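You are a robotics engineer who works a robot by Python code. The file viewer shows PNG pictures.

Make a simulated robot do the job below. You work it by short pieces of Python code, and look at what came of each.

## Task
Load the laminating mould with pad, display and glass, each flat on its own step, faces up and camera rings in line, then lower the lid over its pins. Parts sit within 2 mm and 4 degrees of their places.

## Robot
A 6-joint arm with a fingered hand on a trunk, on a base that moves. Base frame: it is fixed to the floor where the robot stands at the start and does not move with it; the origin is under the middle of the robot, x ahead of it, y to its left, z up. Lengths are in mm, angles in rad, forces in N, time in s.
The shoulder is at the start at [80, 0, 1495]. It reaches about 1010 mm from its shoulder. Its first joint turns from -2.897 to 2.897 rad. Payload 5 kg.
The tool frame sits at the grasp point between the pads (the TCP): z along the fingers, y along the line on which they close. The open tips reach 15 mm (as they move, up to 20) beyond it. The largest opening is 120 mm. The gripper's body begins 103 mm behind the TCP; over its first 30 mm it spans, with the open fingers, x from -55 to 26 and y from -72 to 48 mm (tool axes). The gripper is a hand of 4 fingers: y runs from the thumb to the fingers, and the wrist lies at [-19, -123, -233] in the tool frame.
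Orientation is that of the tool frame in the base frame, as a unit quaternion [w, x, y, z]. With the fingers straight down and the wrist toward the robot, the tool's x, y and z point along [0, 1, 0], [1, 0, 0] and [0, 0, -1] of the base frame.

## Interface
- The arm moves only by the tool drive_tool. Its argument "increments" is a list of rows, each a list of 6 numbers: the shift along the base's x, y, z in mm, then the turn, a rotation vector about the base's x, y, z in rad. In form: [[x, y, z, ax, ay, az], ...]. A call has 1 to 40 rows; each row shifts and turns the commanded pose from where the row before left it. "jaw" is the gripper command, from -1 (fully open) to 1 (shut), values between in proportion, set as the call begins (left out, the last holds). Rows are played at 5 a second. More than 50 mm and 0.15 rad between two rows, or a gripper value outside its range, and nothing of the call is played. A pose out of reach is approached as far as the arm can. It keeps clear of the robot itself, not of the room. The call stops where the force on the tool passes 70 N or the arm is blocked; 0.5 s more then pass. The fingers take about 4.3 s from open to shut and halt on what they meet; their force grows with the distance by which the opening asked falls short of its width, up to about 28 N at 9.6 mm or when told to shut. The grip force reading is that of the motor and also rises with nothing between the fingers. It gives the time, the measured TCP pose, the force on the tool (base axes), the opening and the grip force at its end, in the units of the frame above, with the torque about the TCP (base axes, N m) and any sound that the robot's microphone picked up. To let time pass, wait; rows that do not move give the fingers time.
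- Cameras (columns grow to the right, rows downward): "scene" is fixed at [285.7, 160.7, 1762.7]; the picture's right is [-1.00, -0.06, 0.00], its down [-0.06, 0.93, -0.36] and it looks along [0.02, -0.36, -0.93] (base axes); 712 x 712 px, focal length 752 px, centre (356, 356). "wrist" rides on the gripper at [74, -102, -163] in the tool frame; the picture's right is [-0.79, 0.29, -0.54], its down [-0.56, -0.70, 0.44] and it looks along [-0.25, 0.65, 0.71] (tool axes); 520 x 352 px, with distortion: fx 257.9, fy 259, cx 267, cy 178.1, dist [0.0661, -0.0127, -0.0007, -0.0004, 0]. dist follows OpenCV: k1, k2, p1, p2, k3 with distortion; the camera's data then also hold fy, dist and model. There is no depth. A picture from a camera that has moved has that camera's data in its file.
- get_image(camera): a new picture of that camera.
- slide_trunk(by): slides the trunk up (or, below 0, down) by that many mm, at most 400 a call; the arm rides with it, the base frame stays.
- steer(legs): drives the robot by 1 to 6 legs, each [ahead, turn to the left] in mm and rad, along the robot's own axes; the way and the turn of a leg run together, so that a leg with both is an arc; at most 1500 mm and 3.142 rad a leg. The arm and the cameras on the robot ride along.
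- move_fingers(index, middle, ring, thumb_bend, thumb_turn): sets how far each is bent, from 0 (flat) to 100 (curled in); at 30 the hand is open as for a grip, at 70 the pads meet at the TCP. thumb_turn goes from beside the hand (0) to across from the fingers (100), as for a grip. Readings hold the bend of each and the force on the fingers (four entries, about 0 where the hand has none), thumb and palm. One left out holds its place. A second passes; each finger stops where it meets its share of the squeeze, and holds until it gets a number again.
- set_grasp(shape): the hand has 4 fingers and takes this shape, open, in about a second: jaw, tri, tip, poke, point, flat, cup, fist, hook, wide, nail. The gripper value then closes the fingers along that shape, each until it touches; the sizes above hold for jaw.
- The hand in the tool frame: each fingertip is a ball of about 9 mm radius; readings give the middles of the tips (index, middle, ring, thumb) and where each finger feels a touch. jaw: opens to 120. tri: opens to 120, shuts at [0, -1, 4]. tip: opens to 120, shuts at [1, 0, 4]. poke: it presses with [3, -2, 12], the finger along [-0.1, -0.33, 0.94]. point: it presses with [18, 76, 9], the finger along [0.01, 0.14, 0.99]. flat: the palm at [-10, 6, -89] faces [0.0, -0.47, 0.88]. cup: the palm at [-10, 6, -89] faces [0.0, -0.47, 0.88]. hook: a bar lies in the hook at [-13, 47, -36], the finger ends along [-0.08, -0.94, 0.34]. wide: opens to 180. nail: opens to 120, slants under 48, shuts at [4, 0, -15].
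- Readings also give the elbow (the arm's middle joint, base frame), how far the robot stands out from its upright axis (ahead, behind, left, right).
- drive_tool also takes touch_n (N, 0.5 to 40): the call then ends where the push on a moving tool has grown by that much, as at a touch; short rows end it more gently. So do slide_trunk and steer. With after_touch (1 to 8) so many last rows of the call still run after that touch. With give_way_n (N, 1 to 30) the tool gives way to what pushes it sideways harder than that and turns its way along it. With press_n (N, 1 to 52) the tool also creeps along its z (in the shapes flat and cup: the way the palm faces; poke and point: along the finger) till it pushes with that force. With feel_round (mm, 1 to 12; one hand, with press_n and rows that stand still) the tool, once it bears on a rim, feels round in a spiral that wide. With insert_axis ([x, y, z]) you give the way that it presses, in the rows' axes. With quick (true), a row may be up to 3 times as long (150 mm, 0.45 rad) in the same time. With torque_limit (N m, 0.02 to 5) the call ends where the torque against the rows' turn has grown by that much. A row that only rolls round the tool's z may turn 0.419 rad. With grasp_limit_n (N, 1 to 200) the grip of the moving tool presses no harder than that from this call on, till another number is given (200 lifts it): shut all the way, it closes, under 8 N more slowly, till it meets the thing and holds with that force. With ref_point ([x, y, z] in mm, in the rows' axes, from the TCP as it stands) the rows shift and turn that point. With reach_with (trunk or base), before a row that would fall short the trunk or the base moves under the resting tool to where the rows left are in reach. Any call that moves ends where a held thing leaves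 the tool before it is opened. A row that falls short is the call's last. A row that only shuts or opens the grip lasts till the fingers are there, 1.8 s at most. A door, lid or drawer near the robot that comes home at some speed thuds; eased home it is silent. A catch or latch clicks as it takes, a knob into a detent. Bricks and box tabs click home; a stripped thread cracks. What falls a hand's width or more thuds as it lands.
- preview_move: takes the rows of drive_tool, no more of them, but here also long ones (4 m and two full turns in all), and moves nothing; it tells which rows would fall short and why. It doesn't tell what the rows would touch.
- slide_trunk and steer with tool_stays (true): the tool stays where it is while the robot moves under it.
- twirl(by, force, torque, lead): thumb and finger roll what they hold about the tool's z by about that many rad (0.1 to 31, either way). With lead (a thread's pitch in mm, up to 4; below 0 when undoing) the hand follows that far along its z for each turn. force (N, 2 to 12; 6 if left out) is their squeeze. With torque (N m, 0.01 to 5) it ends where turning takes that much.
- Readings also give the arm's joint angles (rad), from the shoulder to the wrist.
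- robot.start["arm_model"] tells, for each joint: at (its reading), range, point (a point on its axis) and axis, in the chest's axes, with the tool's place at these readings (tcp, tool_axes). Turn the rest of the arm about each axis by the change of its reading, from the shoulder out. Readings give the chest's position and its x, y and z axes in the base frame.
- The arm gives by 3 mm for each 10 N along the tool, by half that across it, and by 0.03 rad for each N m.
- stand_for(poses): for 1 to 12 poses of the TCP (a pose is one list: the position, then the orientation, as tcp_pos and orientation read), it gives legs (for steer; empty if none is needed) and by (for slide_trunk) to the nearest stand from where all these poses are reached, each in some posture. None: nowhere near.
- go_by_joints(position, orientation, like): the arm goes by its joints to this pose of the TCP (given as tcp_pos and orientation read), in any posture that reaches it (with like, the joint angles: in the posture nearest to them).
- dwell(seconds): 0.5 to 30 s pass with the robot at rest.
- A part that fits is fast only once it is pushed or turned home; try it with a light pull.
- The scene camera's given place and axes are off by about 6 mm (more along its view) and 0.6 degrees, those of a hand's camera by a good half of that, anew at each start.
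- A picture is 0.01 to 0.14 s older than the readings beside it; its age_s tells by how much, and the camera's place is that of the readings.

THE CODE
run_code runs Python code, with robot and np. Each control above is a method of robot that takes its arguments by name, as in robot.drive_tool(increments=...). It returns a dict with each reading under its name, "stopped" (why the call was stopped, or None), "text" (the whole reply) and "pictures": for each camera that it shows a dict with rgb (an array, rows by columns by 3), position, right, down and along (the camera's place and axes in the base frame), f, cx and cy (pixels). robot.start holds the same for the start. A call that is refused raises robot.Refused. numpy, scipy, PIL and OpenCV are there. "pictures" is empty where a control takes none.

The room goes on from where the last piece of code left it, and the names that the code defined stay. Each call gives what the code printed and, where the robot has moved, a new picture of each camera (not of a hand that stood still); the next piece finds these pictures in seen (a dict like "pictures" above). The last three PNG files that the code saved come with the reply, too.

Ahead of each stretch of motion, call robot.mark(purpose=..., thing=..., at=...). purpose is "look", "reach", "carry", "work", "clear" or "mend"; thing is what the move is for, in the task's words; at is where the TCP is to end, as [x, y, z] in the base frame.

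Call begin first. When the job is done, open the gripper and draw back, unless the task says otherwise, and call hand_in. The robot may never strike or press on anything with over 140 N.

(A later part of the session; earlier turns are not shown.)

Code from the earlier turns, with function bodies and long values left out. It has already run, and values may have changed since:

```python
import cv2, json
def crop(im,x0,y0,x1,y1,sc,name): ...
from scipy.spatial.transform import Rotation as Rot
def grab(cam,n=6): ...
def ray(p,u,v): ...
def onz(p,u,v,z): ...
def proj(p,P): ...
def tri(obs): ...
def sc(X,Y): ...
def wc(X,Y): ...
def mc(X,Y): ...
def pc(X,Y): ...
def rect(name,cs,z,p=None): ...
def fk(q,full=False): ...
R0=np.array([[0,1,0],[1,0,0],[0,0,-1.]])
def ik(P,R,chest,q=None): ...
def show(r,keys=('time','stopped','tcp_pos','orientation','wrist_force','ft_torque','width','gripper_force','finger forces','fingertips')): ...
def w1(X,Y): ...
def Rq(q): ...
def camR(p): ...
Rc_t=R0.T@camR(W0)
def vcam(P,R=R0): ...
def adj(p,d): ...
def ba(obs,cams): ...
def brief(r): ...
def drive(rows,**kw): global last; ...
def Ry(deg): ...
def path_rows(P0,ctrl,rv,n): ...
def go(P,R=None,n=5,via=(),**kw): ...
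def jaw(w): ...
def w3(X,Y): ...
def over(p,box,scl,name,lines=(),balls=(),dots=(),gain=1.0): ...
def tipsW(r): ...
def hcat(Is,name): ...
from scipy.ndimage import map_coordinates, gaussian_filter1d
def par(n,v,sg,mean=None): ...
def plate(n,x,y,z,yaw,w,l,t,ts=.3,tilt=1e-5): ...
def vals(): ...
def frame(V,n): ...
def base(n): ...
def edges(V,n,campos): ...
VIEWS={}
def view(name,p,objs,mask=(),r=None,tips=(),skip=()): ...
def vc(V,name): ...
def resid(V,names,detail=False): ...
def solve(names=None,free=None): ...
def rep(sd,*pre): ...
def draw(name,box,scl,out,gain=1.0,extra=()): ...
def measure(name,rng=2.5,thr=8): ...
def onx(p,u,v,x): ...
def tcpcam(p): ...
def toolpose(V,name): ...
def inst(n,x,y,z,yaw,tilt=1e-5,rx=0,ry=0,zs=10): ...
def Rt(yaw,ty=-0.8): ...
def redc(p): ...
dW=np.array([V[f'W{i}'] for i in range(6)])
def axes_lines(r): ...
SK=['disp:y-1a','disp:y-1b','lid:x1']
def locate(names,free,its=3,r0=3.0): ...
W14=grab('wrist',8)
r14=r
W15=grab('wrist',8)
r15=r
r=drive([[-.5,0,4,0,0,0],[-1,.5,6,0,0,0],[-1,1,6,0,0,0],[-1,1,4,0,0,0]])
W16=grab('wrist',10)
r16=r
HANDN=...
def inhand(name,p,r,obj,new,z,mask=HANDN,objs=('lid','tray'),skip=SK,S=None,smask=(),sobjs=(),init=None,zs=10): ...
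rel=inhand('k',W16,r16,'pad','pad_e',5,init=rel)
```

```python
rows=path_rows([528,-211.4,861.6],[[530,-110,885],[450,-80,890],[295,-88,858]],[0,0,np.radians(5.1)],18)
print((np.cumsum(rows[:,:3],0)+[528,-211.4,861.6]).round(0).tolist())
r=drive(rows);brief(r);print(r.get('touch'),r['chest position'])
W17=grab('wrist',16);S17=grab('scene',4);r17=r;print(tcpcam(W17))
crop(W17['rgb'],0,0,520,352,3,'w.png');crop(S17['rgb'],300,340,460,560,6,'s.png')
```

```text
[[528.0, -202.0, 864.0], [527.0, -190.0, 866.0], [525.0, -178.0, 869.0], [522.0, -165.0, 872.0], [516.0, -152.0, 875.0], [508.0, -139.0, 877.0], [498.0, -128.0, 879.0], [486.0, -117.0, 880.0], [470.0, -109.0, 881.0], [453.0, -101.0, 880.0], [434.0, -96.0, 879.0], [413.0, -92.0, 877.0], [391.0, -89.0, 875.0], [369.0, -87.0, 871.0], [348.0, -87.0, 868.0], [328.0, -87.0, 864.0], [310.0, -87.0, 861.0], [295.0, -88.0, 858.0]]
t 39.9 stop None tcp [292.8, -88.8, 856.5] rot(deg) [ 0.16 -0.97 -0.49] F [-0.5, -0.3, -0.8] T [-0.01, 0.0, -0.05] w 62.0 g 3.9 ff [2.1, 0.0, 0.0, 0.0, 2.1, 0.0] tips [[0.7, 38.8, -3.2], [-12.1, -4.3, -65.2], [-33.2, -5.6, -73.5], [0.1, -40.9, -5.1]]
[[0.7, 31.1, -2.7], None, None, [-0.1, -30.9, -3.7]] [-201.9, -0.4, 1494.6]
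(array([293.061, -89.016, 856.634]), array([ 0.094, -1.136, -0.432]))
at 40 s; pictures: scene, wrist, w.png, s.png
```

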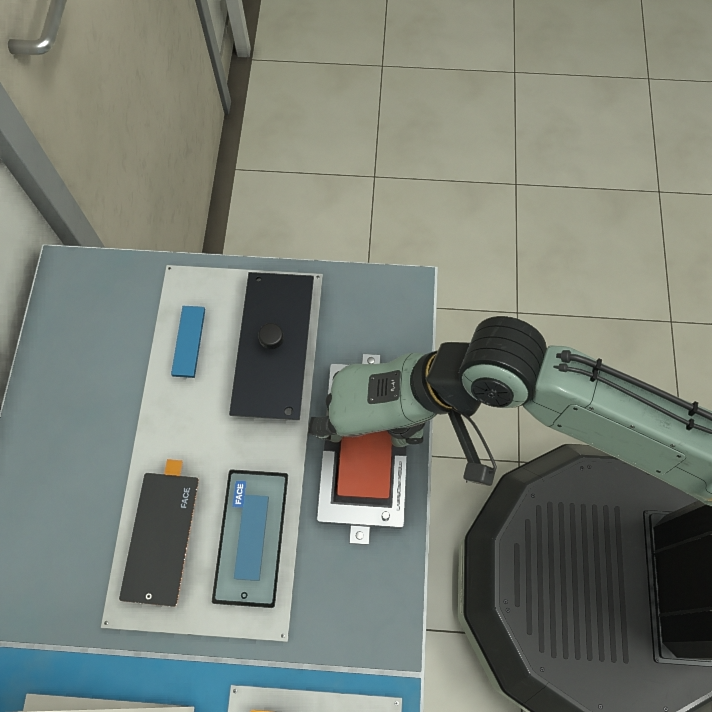

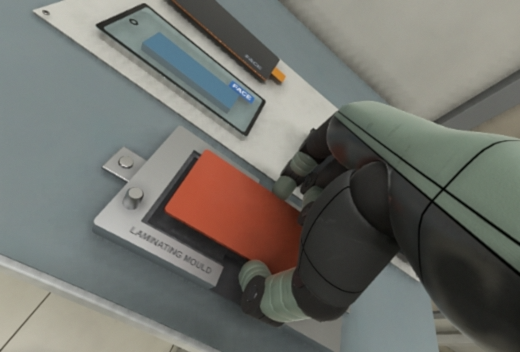

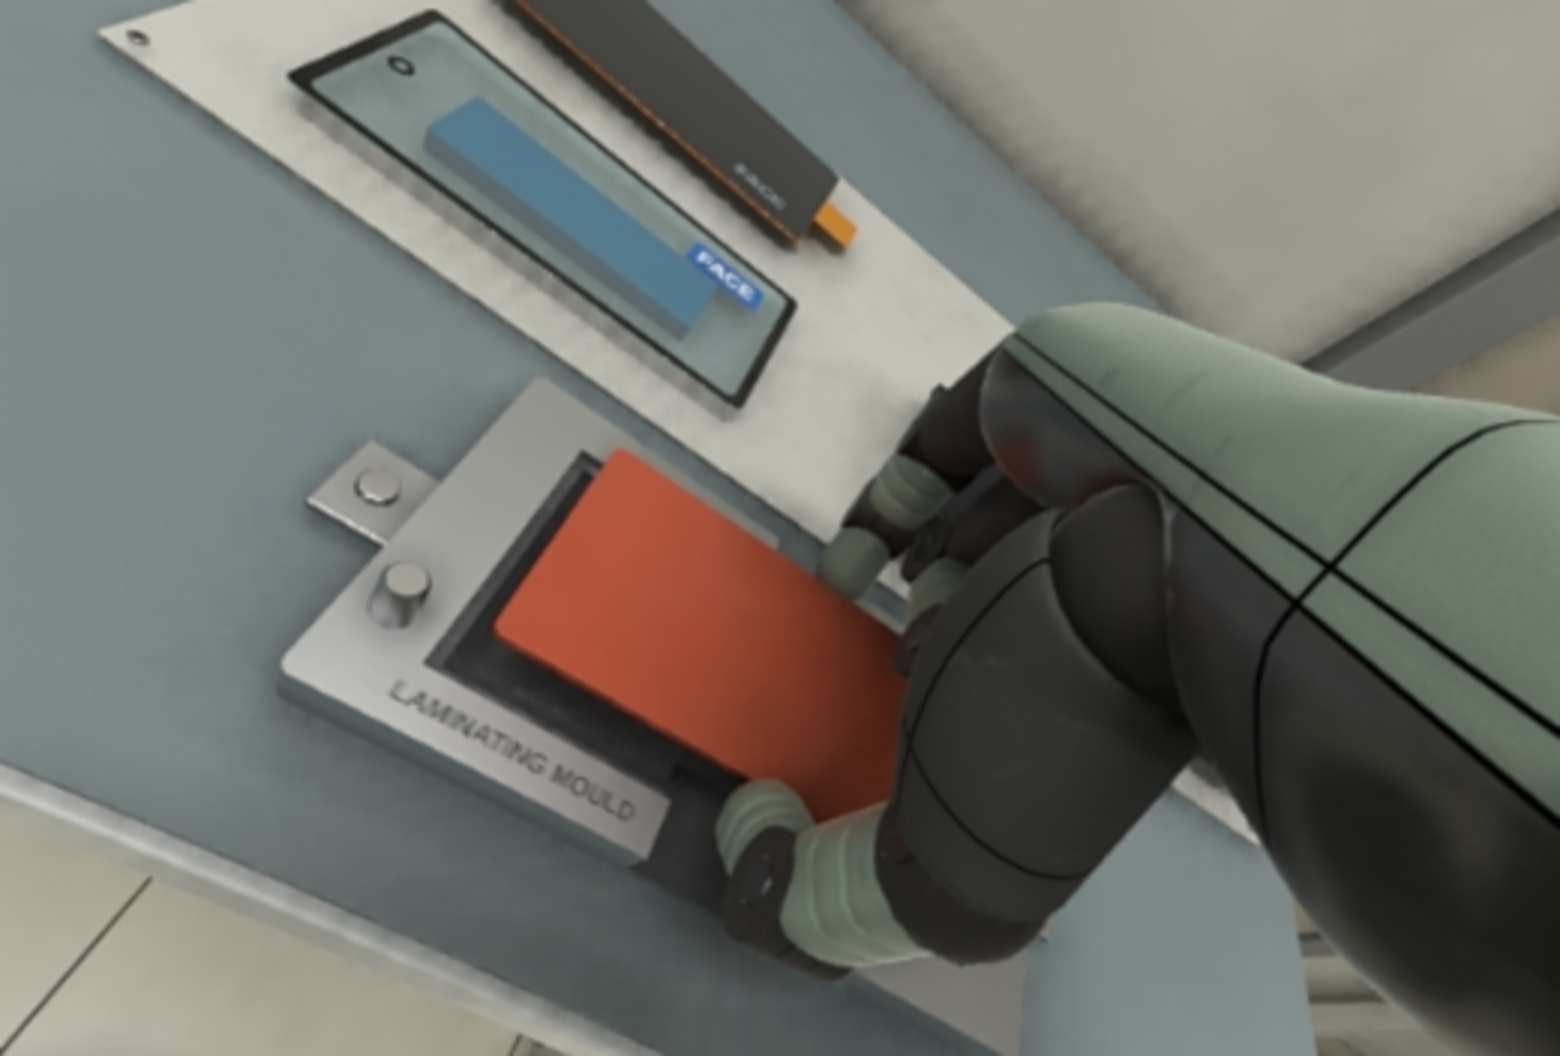

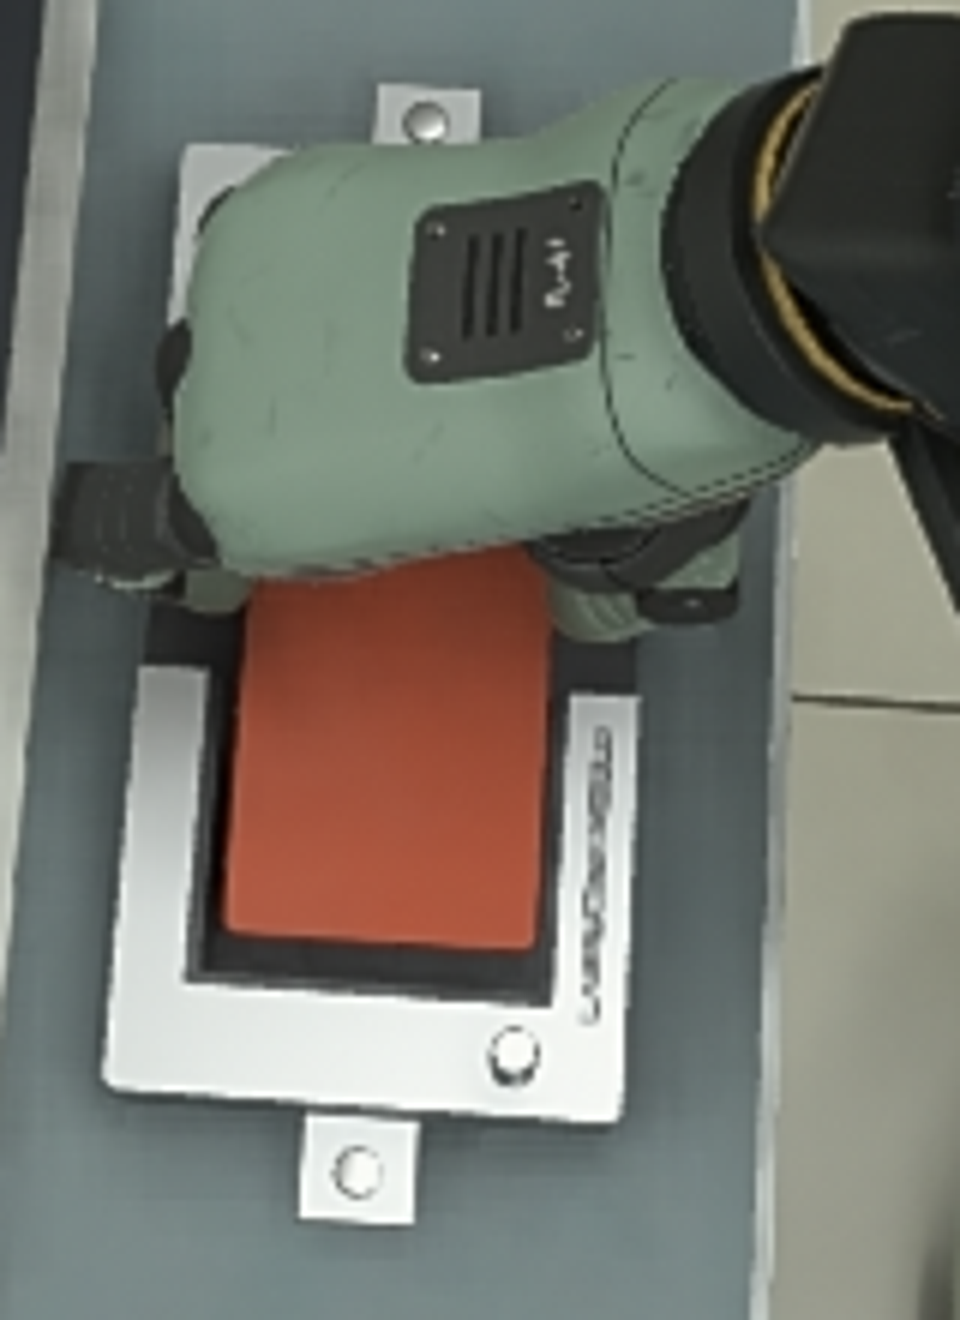

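```python
SM=[[(300,340),(520,340),(520,452),(385,452),(385,441),(345,441),(345,447),(300,447)]]
rel=inhand('l',W17,r17,'pad','pad_f',5,init=rel,objs=('m','tray','glass','disp'),skip=SK+['disp:x-1','tray:x1'],S=S17,smask=SM,sobjs=('m',))
G=['S1','S2','Wa','Wb','Wc','Wd','We','Wl','Sl']
def gfree(k): return (len(k)==2) or k.split('.')[0] in('pad','disp','glass','lid','tray','m','pad_f') or k.split('_')[0] in G
for it in range(2):
    for n in('Wl','Sl'): measure(n,1.5)
    sd=solve(G,gfree)
rep(sd,'S','W','pad.','disp.','glass.','lid.','tray.','m.','pad_f.','Wl_')
print([x for x in resid(vals(),G,True) if abs(x[4])>.22]);print(toolpose(vals(),'Wl'))
draw('Wl',(80,100,340,340),6,'d.png',gain=1.6)
```

```text
pad_f. x=293.65±0.20 y=-86.69±0.08 z=861.60±0.41 yaw=0.34±0.22 rx=-0.07073±0.5 ry=-0.58±0.28
tool [293.183 -88.065 857.294] [ 0.063 -1.106 -0.467] in hand [ 1.385  0.54  -4.295] [-0.123  0.523  0.807]
S 0=6.22±1.97 1=0.02183±2 2=4.60±1.32 3=0.00298±0.002 4=-0.01346±0.002 5=-0.005226±0.001
W 0=1.44±0.64 1=0.54±0.69 2=-3.85±0.75 3=-0.003763±0.001 4=-0.008088±0.001 5=-0.002883±0.001
pad. x=533.95±0.69 y=-214.73±0.78 z=839.16±0.60 yaw=-4.22±0.11 w=62.11±0.16 l=145.86±0.22 t=1.50±0.25
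disp. x=534.24±0.82 y=46.98±0.90 z=838.85±0.64 yaw=-1.54±0.14 w=67.71±0.24 l=152.50±0.27 t=2.00±0.30
glass. x=424.65±0.77 y=37.96±0.87 z=838.26±0.56 yaw=0.18±0.12 w=74.02±0.22 l=159.16±0.25 t=0.59±0.21
lid. x=425.59±0.66 y=-212.21±0.77 z=844.81±0.62 yaw=0.19±0.10 w=89.56±0.22 l=204.13±0.29 t=5.09±0.52
tray. x=479.84±0.71 y=-87.02±0.83 z=827.60±0.52 yaw=0.19±0.08 w=219.83±0.29 l=479.83±0.57 t=2.00±0.30
m. x=295.07±0.71 y=-87.44±0.80 z=840.65±0.54 yaw=0.17±0.08 w=104.41±0.15 l=204.44±0.25 t=14.00±3.00 gw=75.30±0.13 gl=160.24±0.21 nw=29.49±0.13 fz=831.67±0.76 fw=48.10±0.26 pw=62.50±3.00 pl=145.70±3.00
pad_f. x=293.57±0.72 y=-87.35±0.81 z=861.13±0.68 yaw=0.39±0.23 rx=-0.16±0.45 ry=-0.25±0.35
Wl_ 0=-0.15±0.32 1=-0.36±0.31 2=-0.21±0.28 3=-0.0003549±0.0009 4=-0.0004214±0.0009 5=0.0004049±0.0008
[('Wb', 'm', 'iy1-1', 13, np.float64(0.41), np.float64(0.26)), ('Sl', 'pad_f', 'x1', 24, np.float64(-0.32), np.float64(0.11)), ('Sl', 'pad_f', 'x-1', 23, np.float64(-0.29), np.float64(0.09))]
(array([293.043, -88.602, 856.782]), array([[ 0.008,  1.   ,  0.019],
       [ 1.   , -0.008,  0.002],
       [ 0.002,  0.019, -1.   ]]))
at 40 s; pictures: d.png
```

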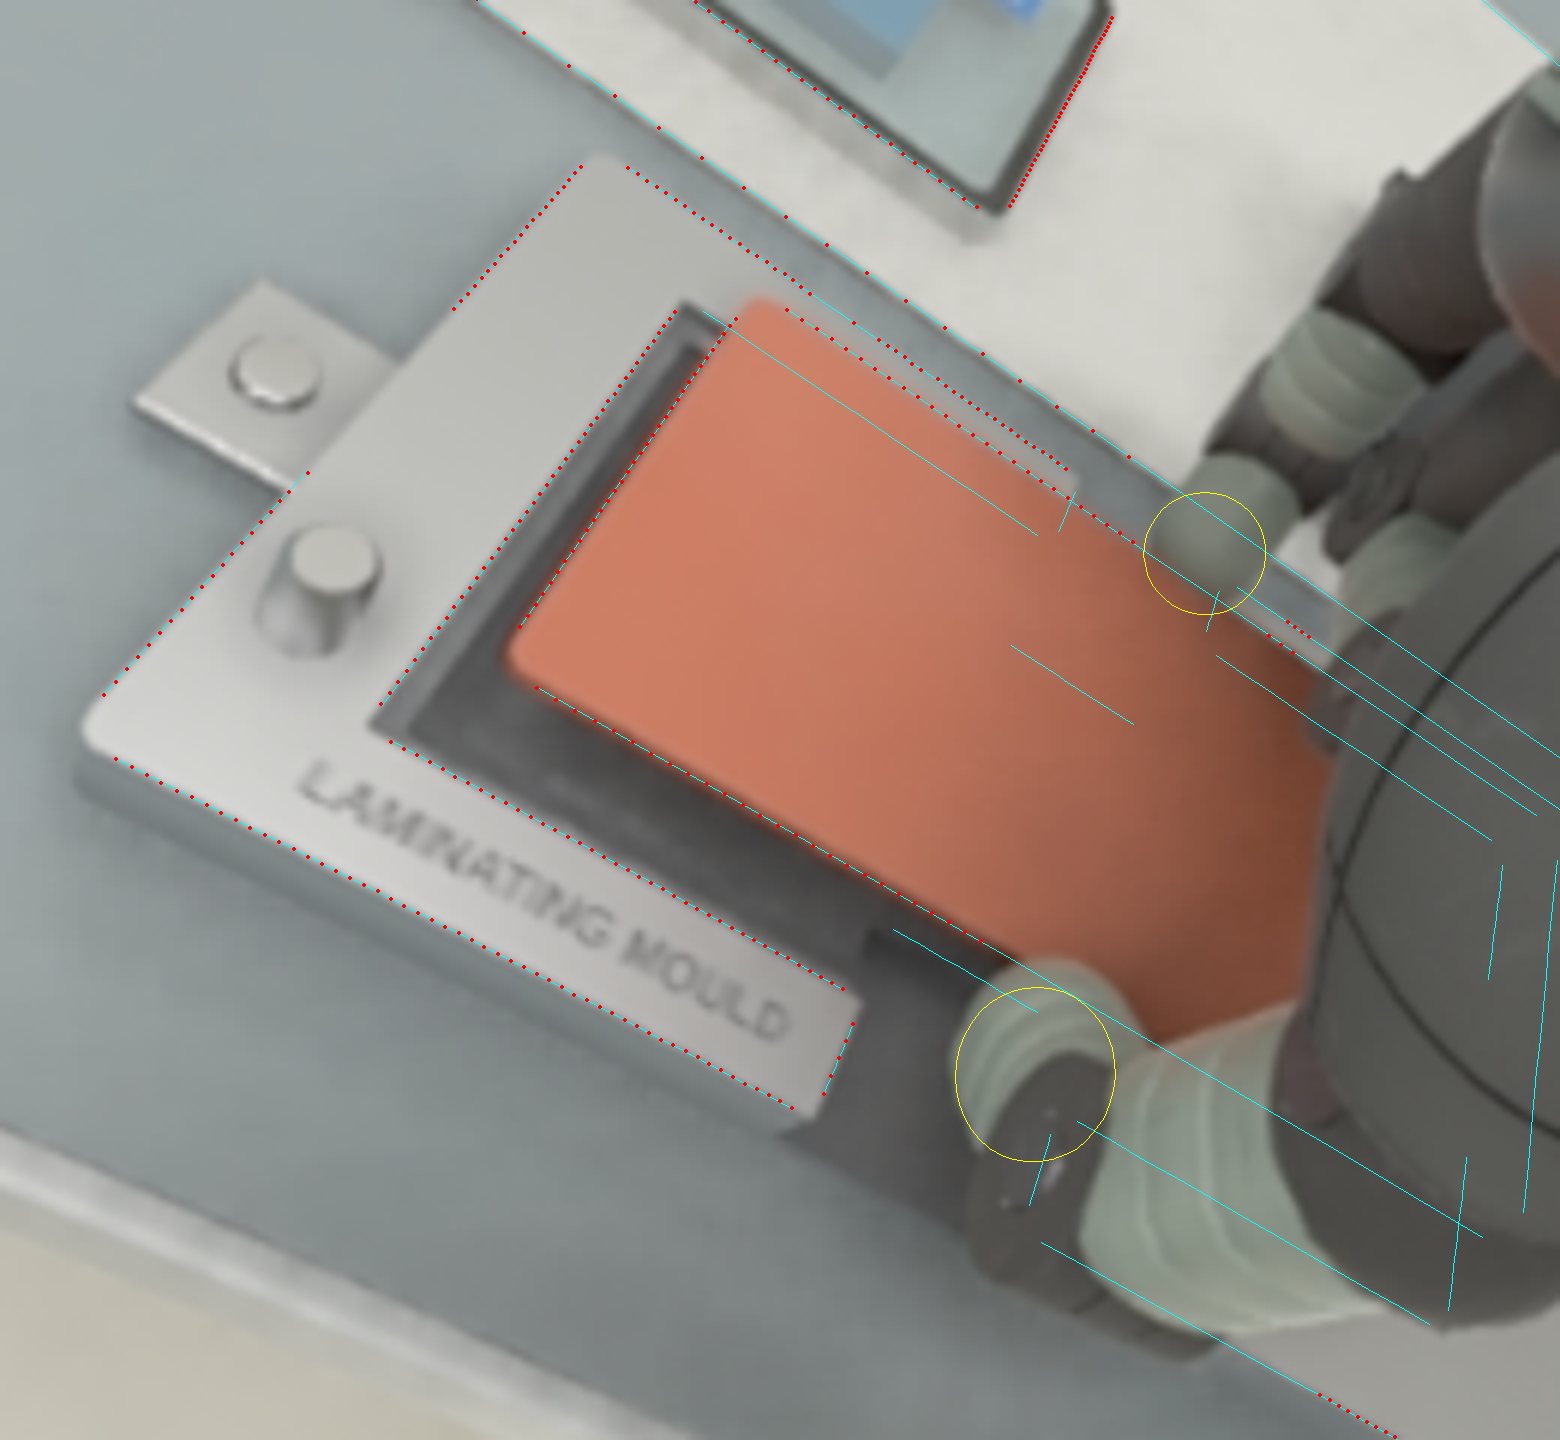

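```python
V=vals();Wl=vc(V,'Wl');cm,Rm=frame(V,'m')
def onplane(p,u,v,axis,val):
    o,d=ray(p,u,v);o=Rm.T@(o-cm);d=Rm.T@d;return o+d*(val-o[axis])/d[axis]
print('notch floor',onplane(Wl,80+778/6,100+1135/6,0,-52.2),onplane(Wl,80+900/6,100+1200/6,0,-52.2),'ledge',onplane(Wl,80+690/6,100+345/6,1,76.9),onplane(Wl,80+405/6,100+728/6,1,76.9))
r=drive(path_rows([0,0,0],[[1.5,-.1,-9],[1.5,-.1,-18.3]],[0,0,np.radians(-.2)],5));brief(r);print(r.get('touch'))
W18=grab('wrist',16);S18=grab('scene',4);r18=r;print(tcpcam(W18))
MO=dict(objs=('m','tray','glass'),skip=SK+['disp:x-1','tray:x1'],smask=[[(300,340),(520,340),(520,458),(385,458),(385,447),(345,447),(345,452),(300,452)]],sobjs=('m',))
rel=inhand('m',W18,r18,'pad','pad_g',5,init=rel,S=S18,**MO)
def err(n):
    V=vals();c,R=frame(V,n);cm,Rm=frame(V,'m');e=np.r_[c-cm,V[n+'.rx'],V[n+'.ry'],V[n+'.yaw']-V['m.yaw']];print('off the mould (x y z rx ry yaw)',e);return e
e=err('pad_g');print([x for x in resid(vals(),['Wm','Sm'],True) if abs(x[4])>.15])
hcat([draw('Wm',(110,120,320,330),5,None,gain=1.6),over(S18,(310,420,420,540),8,None,gain=1.6)],'d.png')
```

```text
notch floor [-52.2    14.7   -10.617] [-52.2    -3.002 -10.786] ledge [ 81.695  76.9   -65.021] [-32.004  76.9    -9.067]
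t 41.2 stop None tcp [295.0, -89.1, 841.7] rot(deg) [ 0.24 -1.05 -0.32] F [0.3, -0.4, -0.9] T [-0.01, 0.06, 0.0] w 61.8 g 4.1 ff [2.6, 0.0, 0.1, 0.0, 2.5, 0.0] tips [[0.0, 37.9, -3.7], [-12.1, -4.3, -65.2], [-33.2, -5.6, -73.5], [0.1, -40.9, -5.1]]
[[-0.3, 31.3, -4.6], None, None, [0.5, -30.9, -4.3]]
(array([295.682, -89.236, 839.103]), array([ 0.104, -0.908, -0.46 ]))
pad_g. x=294.91±0.21 y=-87.79±0.08 z=846.45±0.42 yaw=-0.26±0.23 rx=-0.13±0.46 ry=-0.80±0.28
tool [294.811 -89.25  841.052] [ 0.123 -0.98  -0.44 ] in hand [ 1.471  0.177 -5.395] [-0.255  0.182  0.184]
off the mould (x y z rx ry yaw) [-0.168 -0.349  5.798 -0.132 -0.798 -0.432]
[('Wm', 'm', 'oy11', 21, np.float64(0.22), np.float64(0.04)), ('Wm', 'm', 'oy-11', 20, np.float64(0.17), np.float64(0.05)), ('Wm', 'm', 'iy-11', 23, np.float64(-0.19), np.float64(0.06)), ('Wm', 'm', 'n-11', 5, np.float64(-0.18), np.float64(0.03)), ('Sm', 'pad_g', 'x1', 22, np.float64(-0.22), np.float64(0.08)), ('Sm', 'pad_g', 'x-1', 21, np.float64(-0.21), np.float64(0.07))]
at 41 s; pictures: scene, wrist, d.png
```

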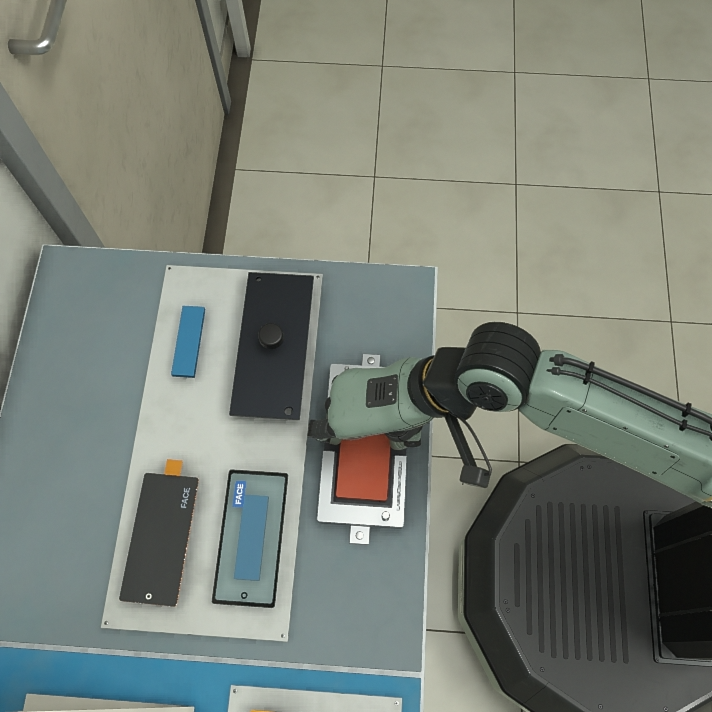

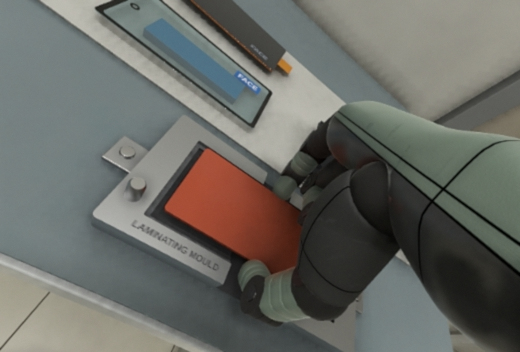

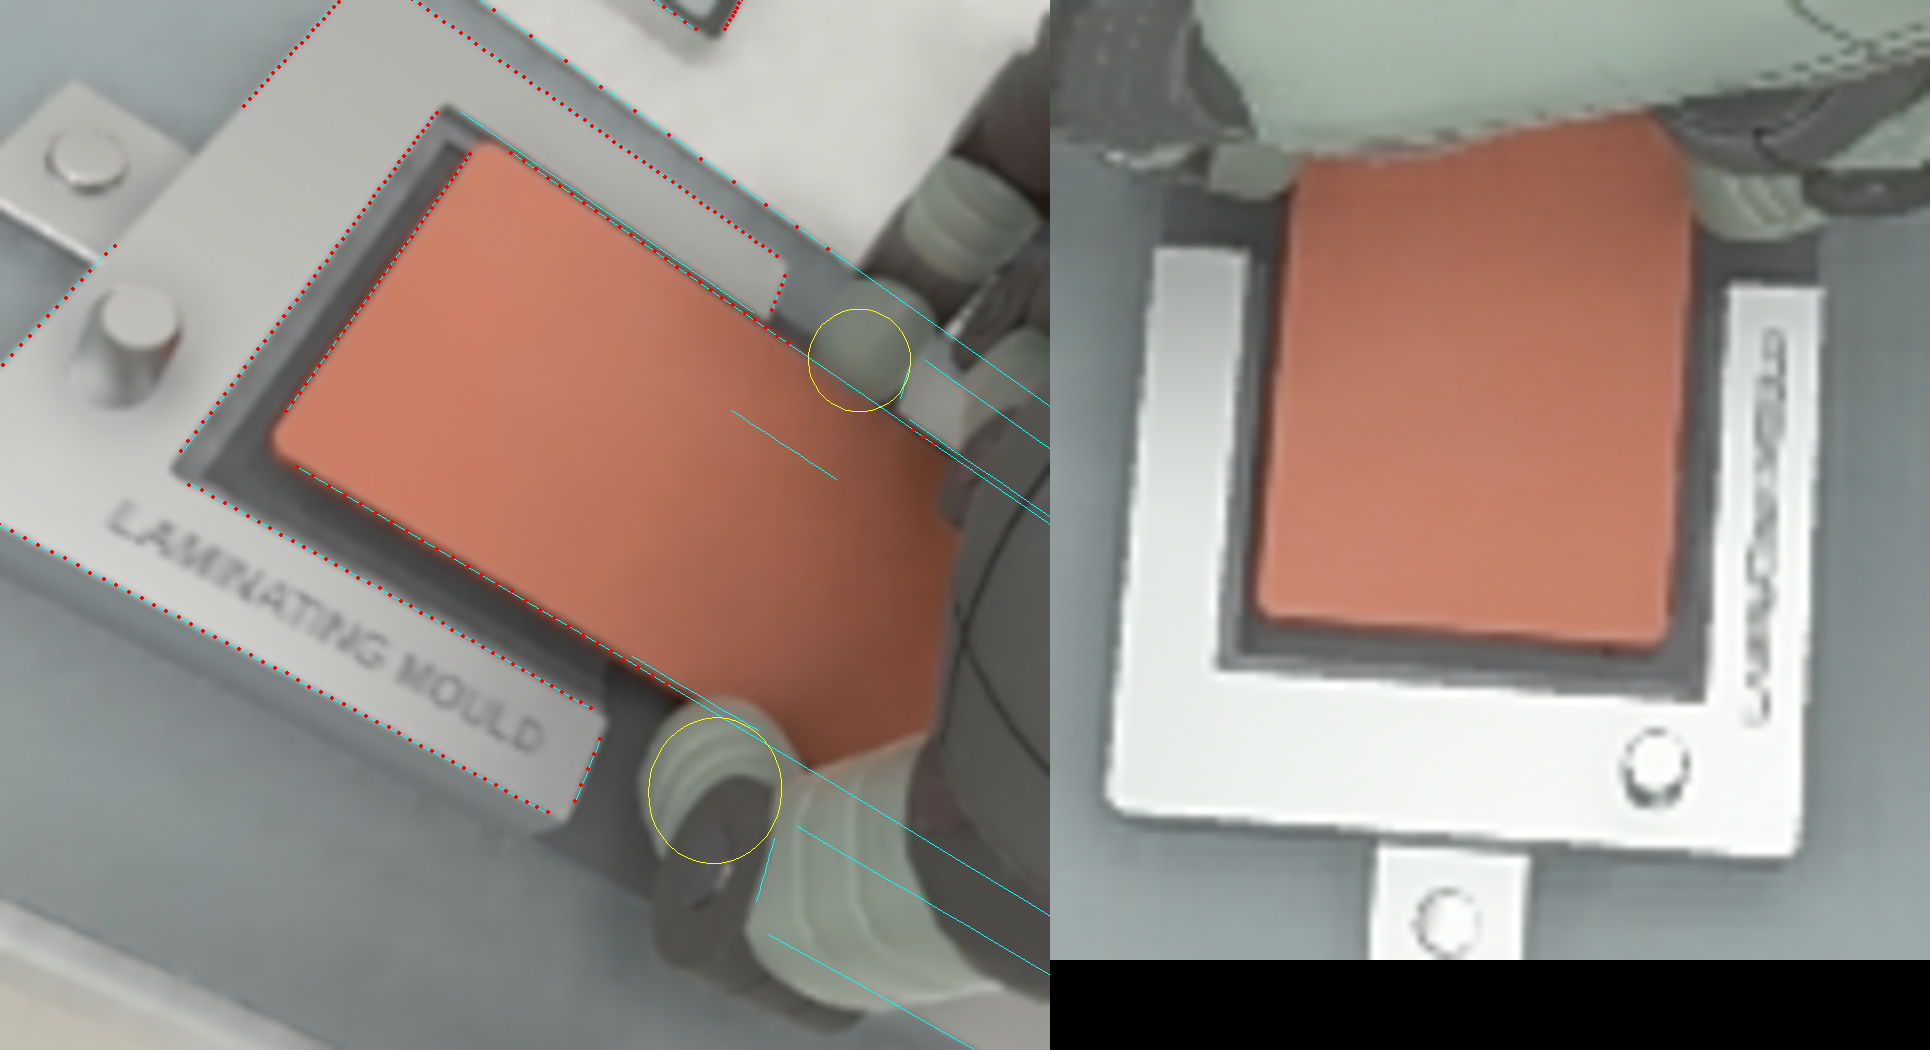

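```python
def settle():
    prev=None;same=0
    for i in range(40):
        p=robot.get_image(camera='wrist')['pictures']['wrist']['position']
        same=same+1 if prev is not None and np.allclose(p,prev) else 0
        prev=p
        if same>=3: break
    return i
def look(nw=14):
    k=settle();W=grab('wrist',nw);S=grab('scene',4);print('settle',k,tcpcam(W));return W,S
W18,S18=look()
rel=inhand('m',W18,r18,'pad','pad_g',5,init=rel,S=S18,**MO)
e=err('pad_g');print([x for x in resid(vals(),['Wm','Sm'],True) if abs(x[4])>.15])
def slopes(vn,n):
    V=vals();p=vc(V,vn);cm,Rm=frame(V,'m');E=edges(V,n,p['position'])
    for nn,k,m in VIEWS[vn]['meas']:
        if nn!=n: continue
        a,b=E[k];P=np.array([onz(p,u,v,(a+t*(b-a))[2]) for t,u,v in m[:,:3]]);L=(P-cm)@Rm
        i=0 if k[0]=='x' else 1;cf=np.polyfit(L[:,1-i],L[:,i],1);print('  ',vn,k,len(m),'mean %.2f'%L[:,i].mean(),'yaw %.2f'%(np.degrees(cf[0])*(1 if i else -1)))
slopes('Wm','pad_g');slopes('Sm','pad_g')
```

```text
settle 3 (array([295.682, -89.236, 839.103]), array([ 0.104, -0.908, -0.46 ]))
pad_g. x=294.90±0.21 y=-87.80±0.08 z=846.46±0.42 yaw=-0.26±0.23 rx=-0.15±0.46 ry=-0.82±0.28
tool [294.81  -89.25  841.052] [ 0.123 -0.981 -0.44 ] in hand [ 1.466  0.173 -5.406] [-0.275  0.163  0.179]
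off the mould (x y z rx ry yaw) [-0.173 -0.354  5.809 -0.151 -0.818 -0.436]
[('Wm', 'm', 'oy11', 21, np.float64(0.22), np.float64(0.04)), ('Wm', 'm', 'oy-11', 20, np.float64(0.17), np.float64(0.05)), ('Wm', 'm', 'iy-11', 23, np.float64(-0.19), np.float64(0.06)), ('Wm', 'm', 'n-11', 5, np.float64(-0.18), np.float64(0.03)), ('Sm', 'pad_g', 'x1', 22, np.float64(-0.22), np.float64(0.07)), ('Sm', 'pad_g', 'x-1', 21, np.float64(-0.21), np.float64(0.07))]
   Wm x1 28 mean 31.13 yaw -0.43
   Wm y1 34 mean 72.56 yaw -0.43
   Wm x-1 26 mean -30.91 yaw -0.47
   Sm x1 22 mean 31.49 yaw -0.50
   Sm y1 34 mean 72.60 yaw -0.40
   Sm x-1 21 mean -31.14 yaw -0.44
at 41 s; pictures: none, as the robot has not moved
```

```python
def view(name,p,objs,mask=(),r=None,tips=(),skip=()):
    m=np.zeros(p['rgb'].shape[:2],np.uint8)
    for poly in mask: cv2.fillPoly(m,[np.array(poly,np.int32)],1)
    VIEWS[name]=dict(p=p,objs=objs,mask=m,r=r,tips=tips,skip=skip,meas=[])
    if name[0]=='W':
        for i in range(6): par(f'{name}_{i}',0,[.9,.9,.9,.0015,.0015,.0015][i])
r=drive([[.1,.15,-1,0,0,np.radians(.2)]]*2+[[0,0,-.7,0,0,0]]*3,touch_n=1.5);brief(r);print(r.get('touch'))
W19,S19=look();r19=r
rel=inhand('n',W19,r19,'pad','pad_h',5,init=rel,S=S19,**MO)
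e=err('pad_h');slopes('Wn','pad_h');slopes('Sn','pad_h')
```

```text
t 42.3 stop None tcp [296.3, -87.7, 836.4] rot(deg) [ 0.24 -0.89  0.  ] F [-0.6, 0.6, -0.3] T [0.0, 0.05, 0.06] w 61.8 g 3.7 ff [2.4, 0.1, 0.1, 0.0, 2.9, 0.0] tips [[0.0, 37.9, -3.7], [-12.1, -4.3, -65.2], [-33.2, -5.6, -73.5], [1.5, -40.4, -4.8]]
[[0.0, 30.9, -3.6], None, None, [0.2, -32.6, -2.3]]
settle 3 (array([296.798, -86.476, 835.946]), array([ 0.252, -0.923,  0.06 ]))
pad_h. x=295.45±0.21 y=-87.07±0.08 z=841.40±0.41 yaw=0.12±0.22 rx=-0.26±0.46 ry=-0.39±0.27
tool [295.19  -88.514 835.945] [ 0.196 -0.858  0.074] in hand [ 1.464  0.347 -5.441] [-0.457  0.464  0.05 ]
off the mould (x y z rx ry yaw) [ 0.38   0.374  0.741 -0.262 -0.394 -0.051]
   Wn x1 28 mean 31.46 yaw 0.03
   Wn y1 34 mean 73.30 yaw 0.02
   Wn x-1 26 mean -30.63 yaw -0.15
   Sn x1 23 mean 31.74 yaw -0.10
   Sn y1 34 mean 73.31 yaw -0.11
   Sn x-1 22 mean -30.88 yaw -0.08
at 42 s; pictures: scene, wrist
```

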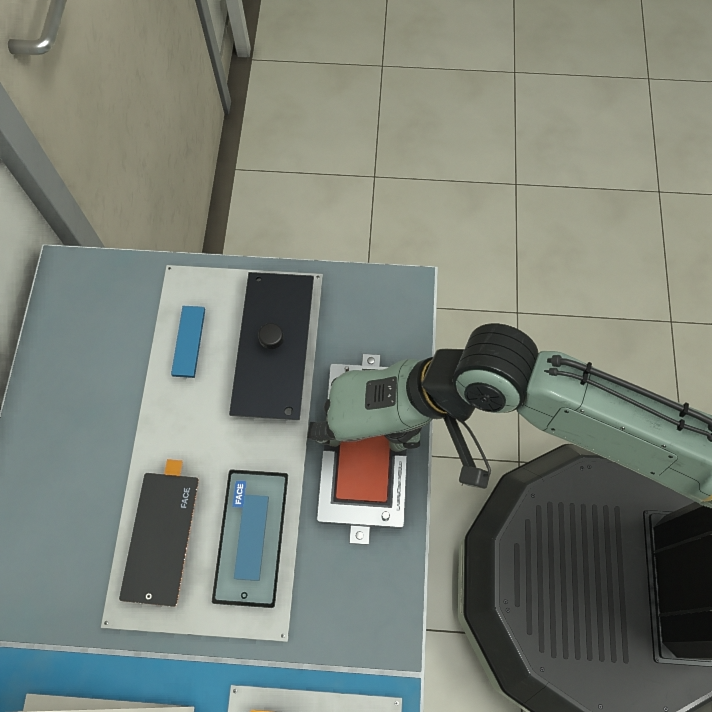

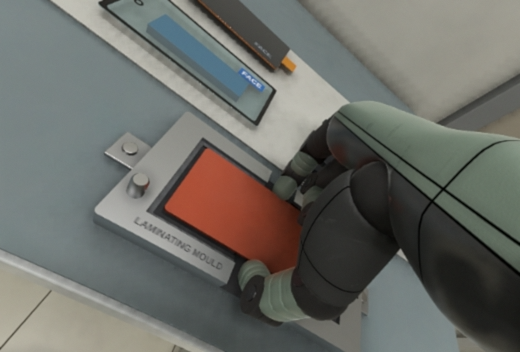

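```python
V=vals();Sa=vc(V,'S1');cm,Rm=frame(V,'m')
def profile(p,axis,sgn,rng,along,z):
    ts=np.arange(*rng,.1);out=0;lum=np.asarray(p['rgb']).mean(2)
    for a in along:
        L=np.zeros((len(ts),3));L[:,axis]=sgn*ts;L[:,1-axis]=a;L[:,2]=z
        uv=proj(p,cm+L@Rm.T)-.5;out=out+map_coordinates(lum,[uv[:,1],uv[:,0]],order=0)/len(along)
    return ts,gaussian_filter1d(out,2)
from scipy.signal import find_peaks
for nm,ax,sg,rg,al,z in(('x+',0,1,(27,40),np.r_[np.arange(-68,-20,.3),np.arange(20,68,.3)],-6.5),('x-',0,-1,(27,40),np.r_[np.arange(-68,-20,.3),np.arange(20,68,.3)],-6.5),('y+',1,1,(68,83),np.arange(-27,27,.2),-6.5),('y-',1,-1,(68,86),np.r_[np.arange(-28,-12,.1),np.arange(12,28,.1)],-9)):
    ts,pr=profile(Sa,ax,sg,rg,al,z);g=np.gradient(gaussian_filter1d(pr,2),ts);pk=find_peaks(abs(g),height=6)[0]
    print(nm,[(round(ts[i],1),round(g[i])) for i in pk],pr[::10].round(0))
```

```text
x+ [(np.float64(31.3), -22), (np.float64(34.8), 29), (np.float64(38.1), 77)] [100. 100. 100. 100.  90.  69.  65.  68.  93. 106. 107. 155. 213.]
x- [(np.float64(31.4), -23), (np.float64(34.8), 22), (np.float64(37.9), 94)] [102. 101. 101. 101.  91.  69.  65.  67.  86.  95. 106. 183. 236.]
y+ [(np.float64(73.2), -25), (np.float64(76.3), 27), (np.float64(79.0), 96)] [105. 104. 103. 103. 104.  93.  72.  69.  82. 105. 113. 181. 244. 240. 237.]
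y- [(np.float64(73.4), -36), (np.float64(74.8), 9), (np.float64(78.9), 40), (np.float64(80.5), -8), (np.float64(81.8), -26), (np.float64(83.3), 104), (np.float64(85.1), -7)] [ 99.  99.  99. 100. 101.  90.  59.  64.  66.  66.  69.  99. 114. 106.  86. 102. 191. 199.]
at 42 s; pictures: none, as the robot has not moved
```

```python
r=drive([[-.4,-.4,0,0,0,0],[0]*6]);brief(r);print(r.get('touch'))
W20,S20=look();r20=r
rel=inhand('o',W20,r20,'pad','pad_i',5,init=rel,S=S20,**MO)
e=err('pad_i');slopes('Wo','pad_i');slopes('So','pad_i')
```

```text
t 42.8 stop None tcp [296.3, -87.8, 836.4] rot(deg) [ 0.24 -0.89  0.  ] F [0.5, 0.4, -0.4] T [0.01, 0.04, 0.01] w 61.8 g 4.3 ff [2.5, 0.0, 0.0, 0.0, 2.7, 0.0] tips [[0.0, 37.9, -3.7], [-12.1, -4.3, -65.2], [-33.2, -5.6, -73.5], [1.5, -40.4, -4.8]]
[[0.0, 31.8, -3.2], None, None, [-0.7, -31.8, -2.9]]
settle 3 (array([296.78 , -86.559, 835.972]), array([ 0.231, -0.923,  0.046]))
pad_i. x=295.47±0.21 y=-87.14±0.08 z=841.36±0.41 yaw=0.05774±0.2 rx=-0.22±0.46 ry=-0.39±0.27
tool [295.186 -88.636 835.956] [ 0.176 -0.855  0.057] in hand [ 1.515  0.366 -5.397] [-0.394  0.462  0.001]
off the mould (x y z rx ry yaw) [ 0.396  0.305  0.708 -0.219 -0.393 -0.117]
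   Wo x1 28 mean 31.51 yaw -0.06
   Wo y1 34 mean 73.23 yaw -0.05
   Wo x-1 26 mean -30.57 yaw -0.19
   So x1 23 mean 31.81 yaw -0.14
   So y1 34 mean 73.25 yaw -0.16
   So x-1 22 mean -30.81 yaw -0.18
at 43 s; pictures: scene, wrist
```

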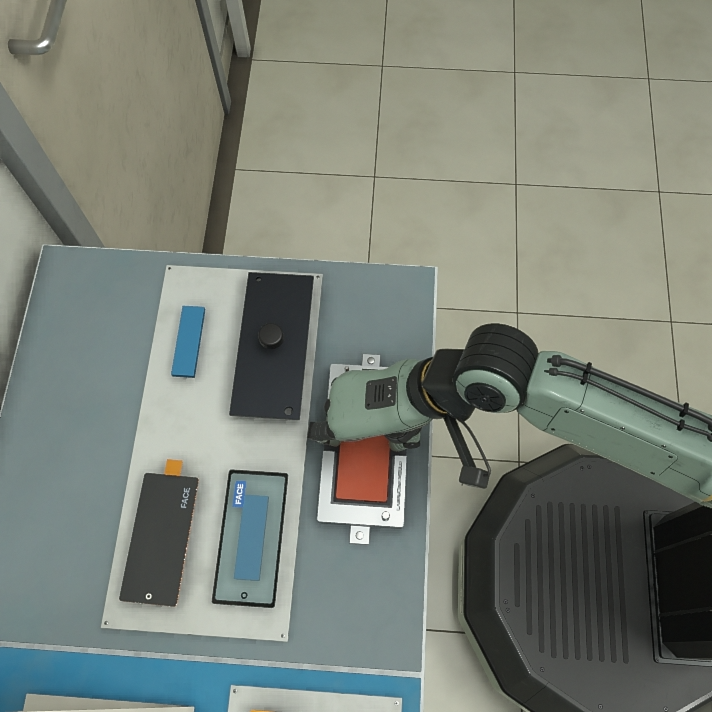

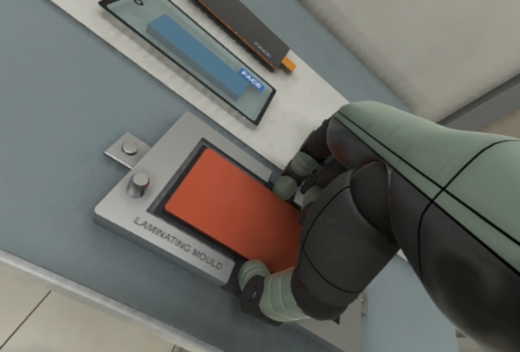

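```python
r=drive([[-.7,-.3,0,0,0,0],[0]*6]);brief(r);print(r.get('touch'))
W20,S20=look();r20=r
rel=inhand('o',W20,r20,'pad','pad_i',5,init=rel,S=S20,**MO)
e=err('pad_i');slopes('Wo','pad_i');slopes('So','pad_i')
```

```text
t 43.4 stop None tcp [295.3, -86.7, 836.6] rot(deg) [ 0.24 -0.89  0.  ] F [0.4, 0.3, 0.2] T [0.03, 0.06, 0.03] w 61.8 g 4.3 ff [2.6, 0.1, 0.0, 0.1, 2.6, 0.0] tips [[0.0, 37.9, -3.7], [-12.1, -4.3, -65.2], [-33.2, -5.6, -73.5], [0.1, -40.4, -4.9]]
[[0.0, 30.8, -3.6], None, None, [0.2, -31.6, -5.4]]
settle 3 (array([293.729, -87.689, 835.574]), array([-0.014, -0.752, -0.082]))
pad_i. x=294.59±0.21 y=-87.16±0.08 z=841.39±0.41 yaw=0.03371±0.2 rx=-0.28±0.46 ry=-0.51±0.27
tool [294.156 -88.685 836.099] [ 0.078 -0.85   0.017] in hand [ 1.534  0.509 -5.284] [-0.355  0.344  0.016]
off the mould (x y z rx ry yaw) [-0.489  0.284  0.738 -0.277 -0.506 -0.141]
   Wo x1 28 mean 30.65 yaw -0.08
   Wo y1 34 mean 73.21 yaw -0.11
   Wo x-1 26 mean -31.43 yaw -0.24
   So x1 23 mean 30.94 yaw -0.08
   So y1 34 mean 73.24 yaw -0.18
   So x-1 22 mean -31.68 yaw -0.13
at 43 s; pictures: scene, wrist
```

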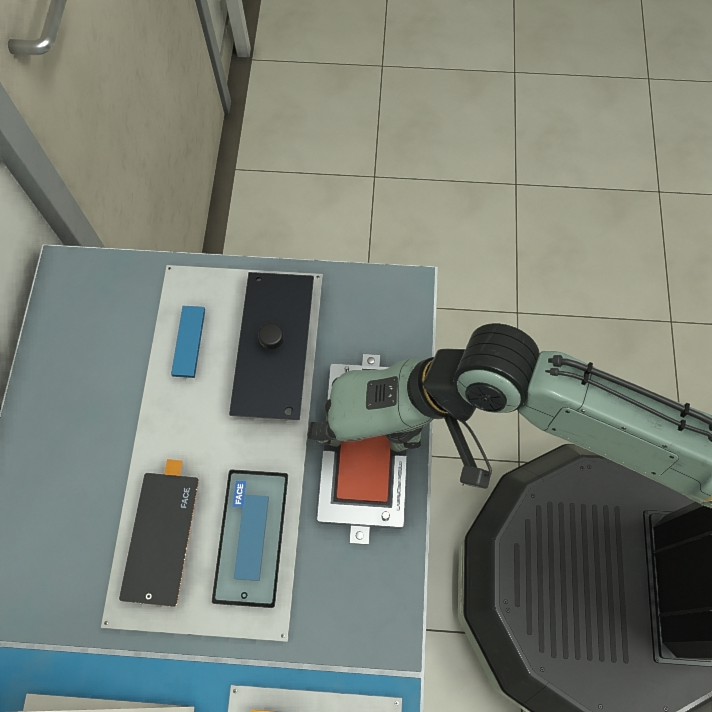

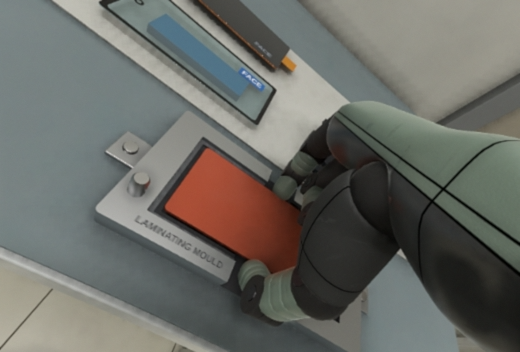

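```python
r=drive([[0]*6]*2,jaw=jaw(63));brief(r);print(r.get('touch'))
W21,S21=look();r21=r
def placed(name,W,S,r,obj,new,z,mask=HANDN,MO=MO):
    V=vals();cm,Rm=frame(V,'m');R=camR(W)@Rc_t.T;P=tcpcam(W)[0]
    inhand(name,W,r,obj,new,0,init=(R.T@(cm+[0,0,z]-P),R.T@Rm),S=S,mask=mask,**MO)
    e=err(new);slopes('W'+name,new);slopes('S'+name,new);return e
e=placed('p',W21,S21,r21,'pad','pad_j',-6.5)
hcat([over(W21,(110,120,320,330),5,None,gain=1.6),over(S21,(310,420,420,540),8,None,gain=1.6)],'d.png')
```

```text
t 44.0 stop None tcp [295.4, -86.8, 836.7] rot(deg) [ 0.24 -0.89  0.  ] F [0.2, 0.8, 0.7] T [-0.01, 0.05, 0.01] w 62.1 g 0.2 ff [0.5, 0.0, 0.0, 0.0, 1.4, 0.1] tips [[0.3, 38.9, -3.6], [-12.1, -4.3, -65.2], [-33.2, -5.6, -73.5], [-0.2, -40.8, -3.4]]
[[-0.4, 31.1, -1.5], None, None, [-2.7, -37.8, 5.1]]
settle 3 (array([293.789, -87.819, 835.863]), array([-0.027, -0.736, -0.079]))
pad_j. x=294.97±0.20 y=-87.38±0.08 z=835.28±0.39 yaw=0.29±0.23 rx=0.08672±0.4 ry=0.82±0.28
tool [294.153 -88.777 836.348] [ 0.076 -0.838  0.021] in hand [1.399 0.798 1.079] [0.015 1.655 0.27 ]
off the mould (x y z rx ry yaw) [-0.109  0.066 -5.372  0.087  0.817  0.119]
   Wp x1 35 mean 30.88 yaw 0.19
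   Wp y1 34 mean 73.00 yaw 0.15
   Wp x-1 26 mean -31.26 yaw 0.01
   Sp x1 24 mean 30.91 yaw 0.20
   Sp y1 34 mean 72.99 yaw 0.08
   Sp x-1 22 mean -31.30 yaw 0.12
at 44 s; pictures: scene, wrist, d.png
```

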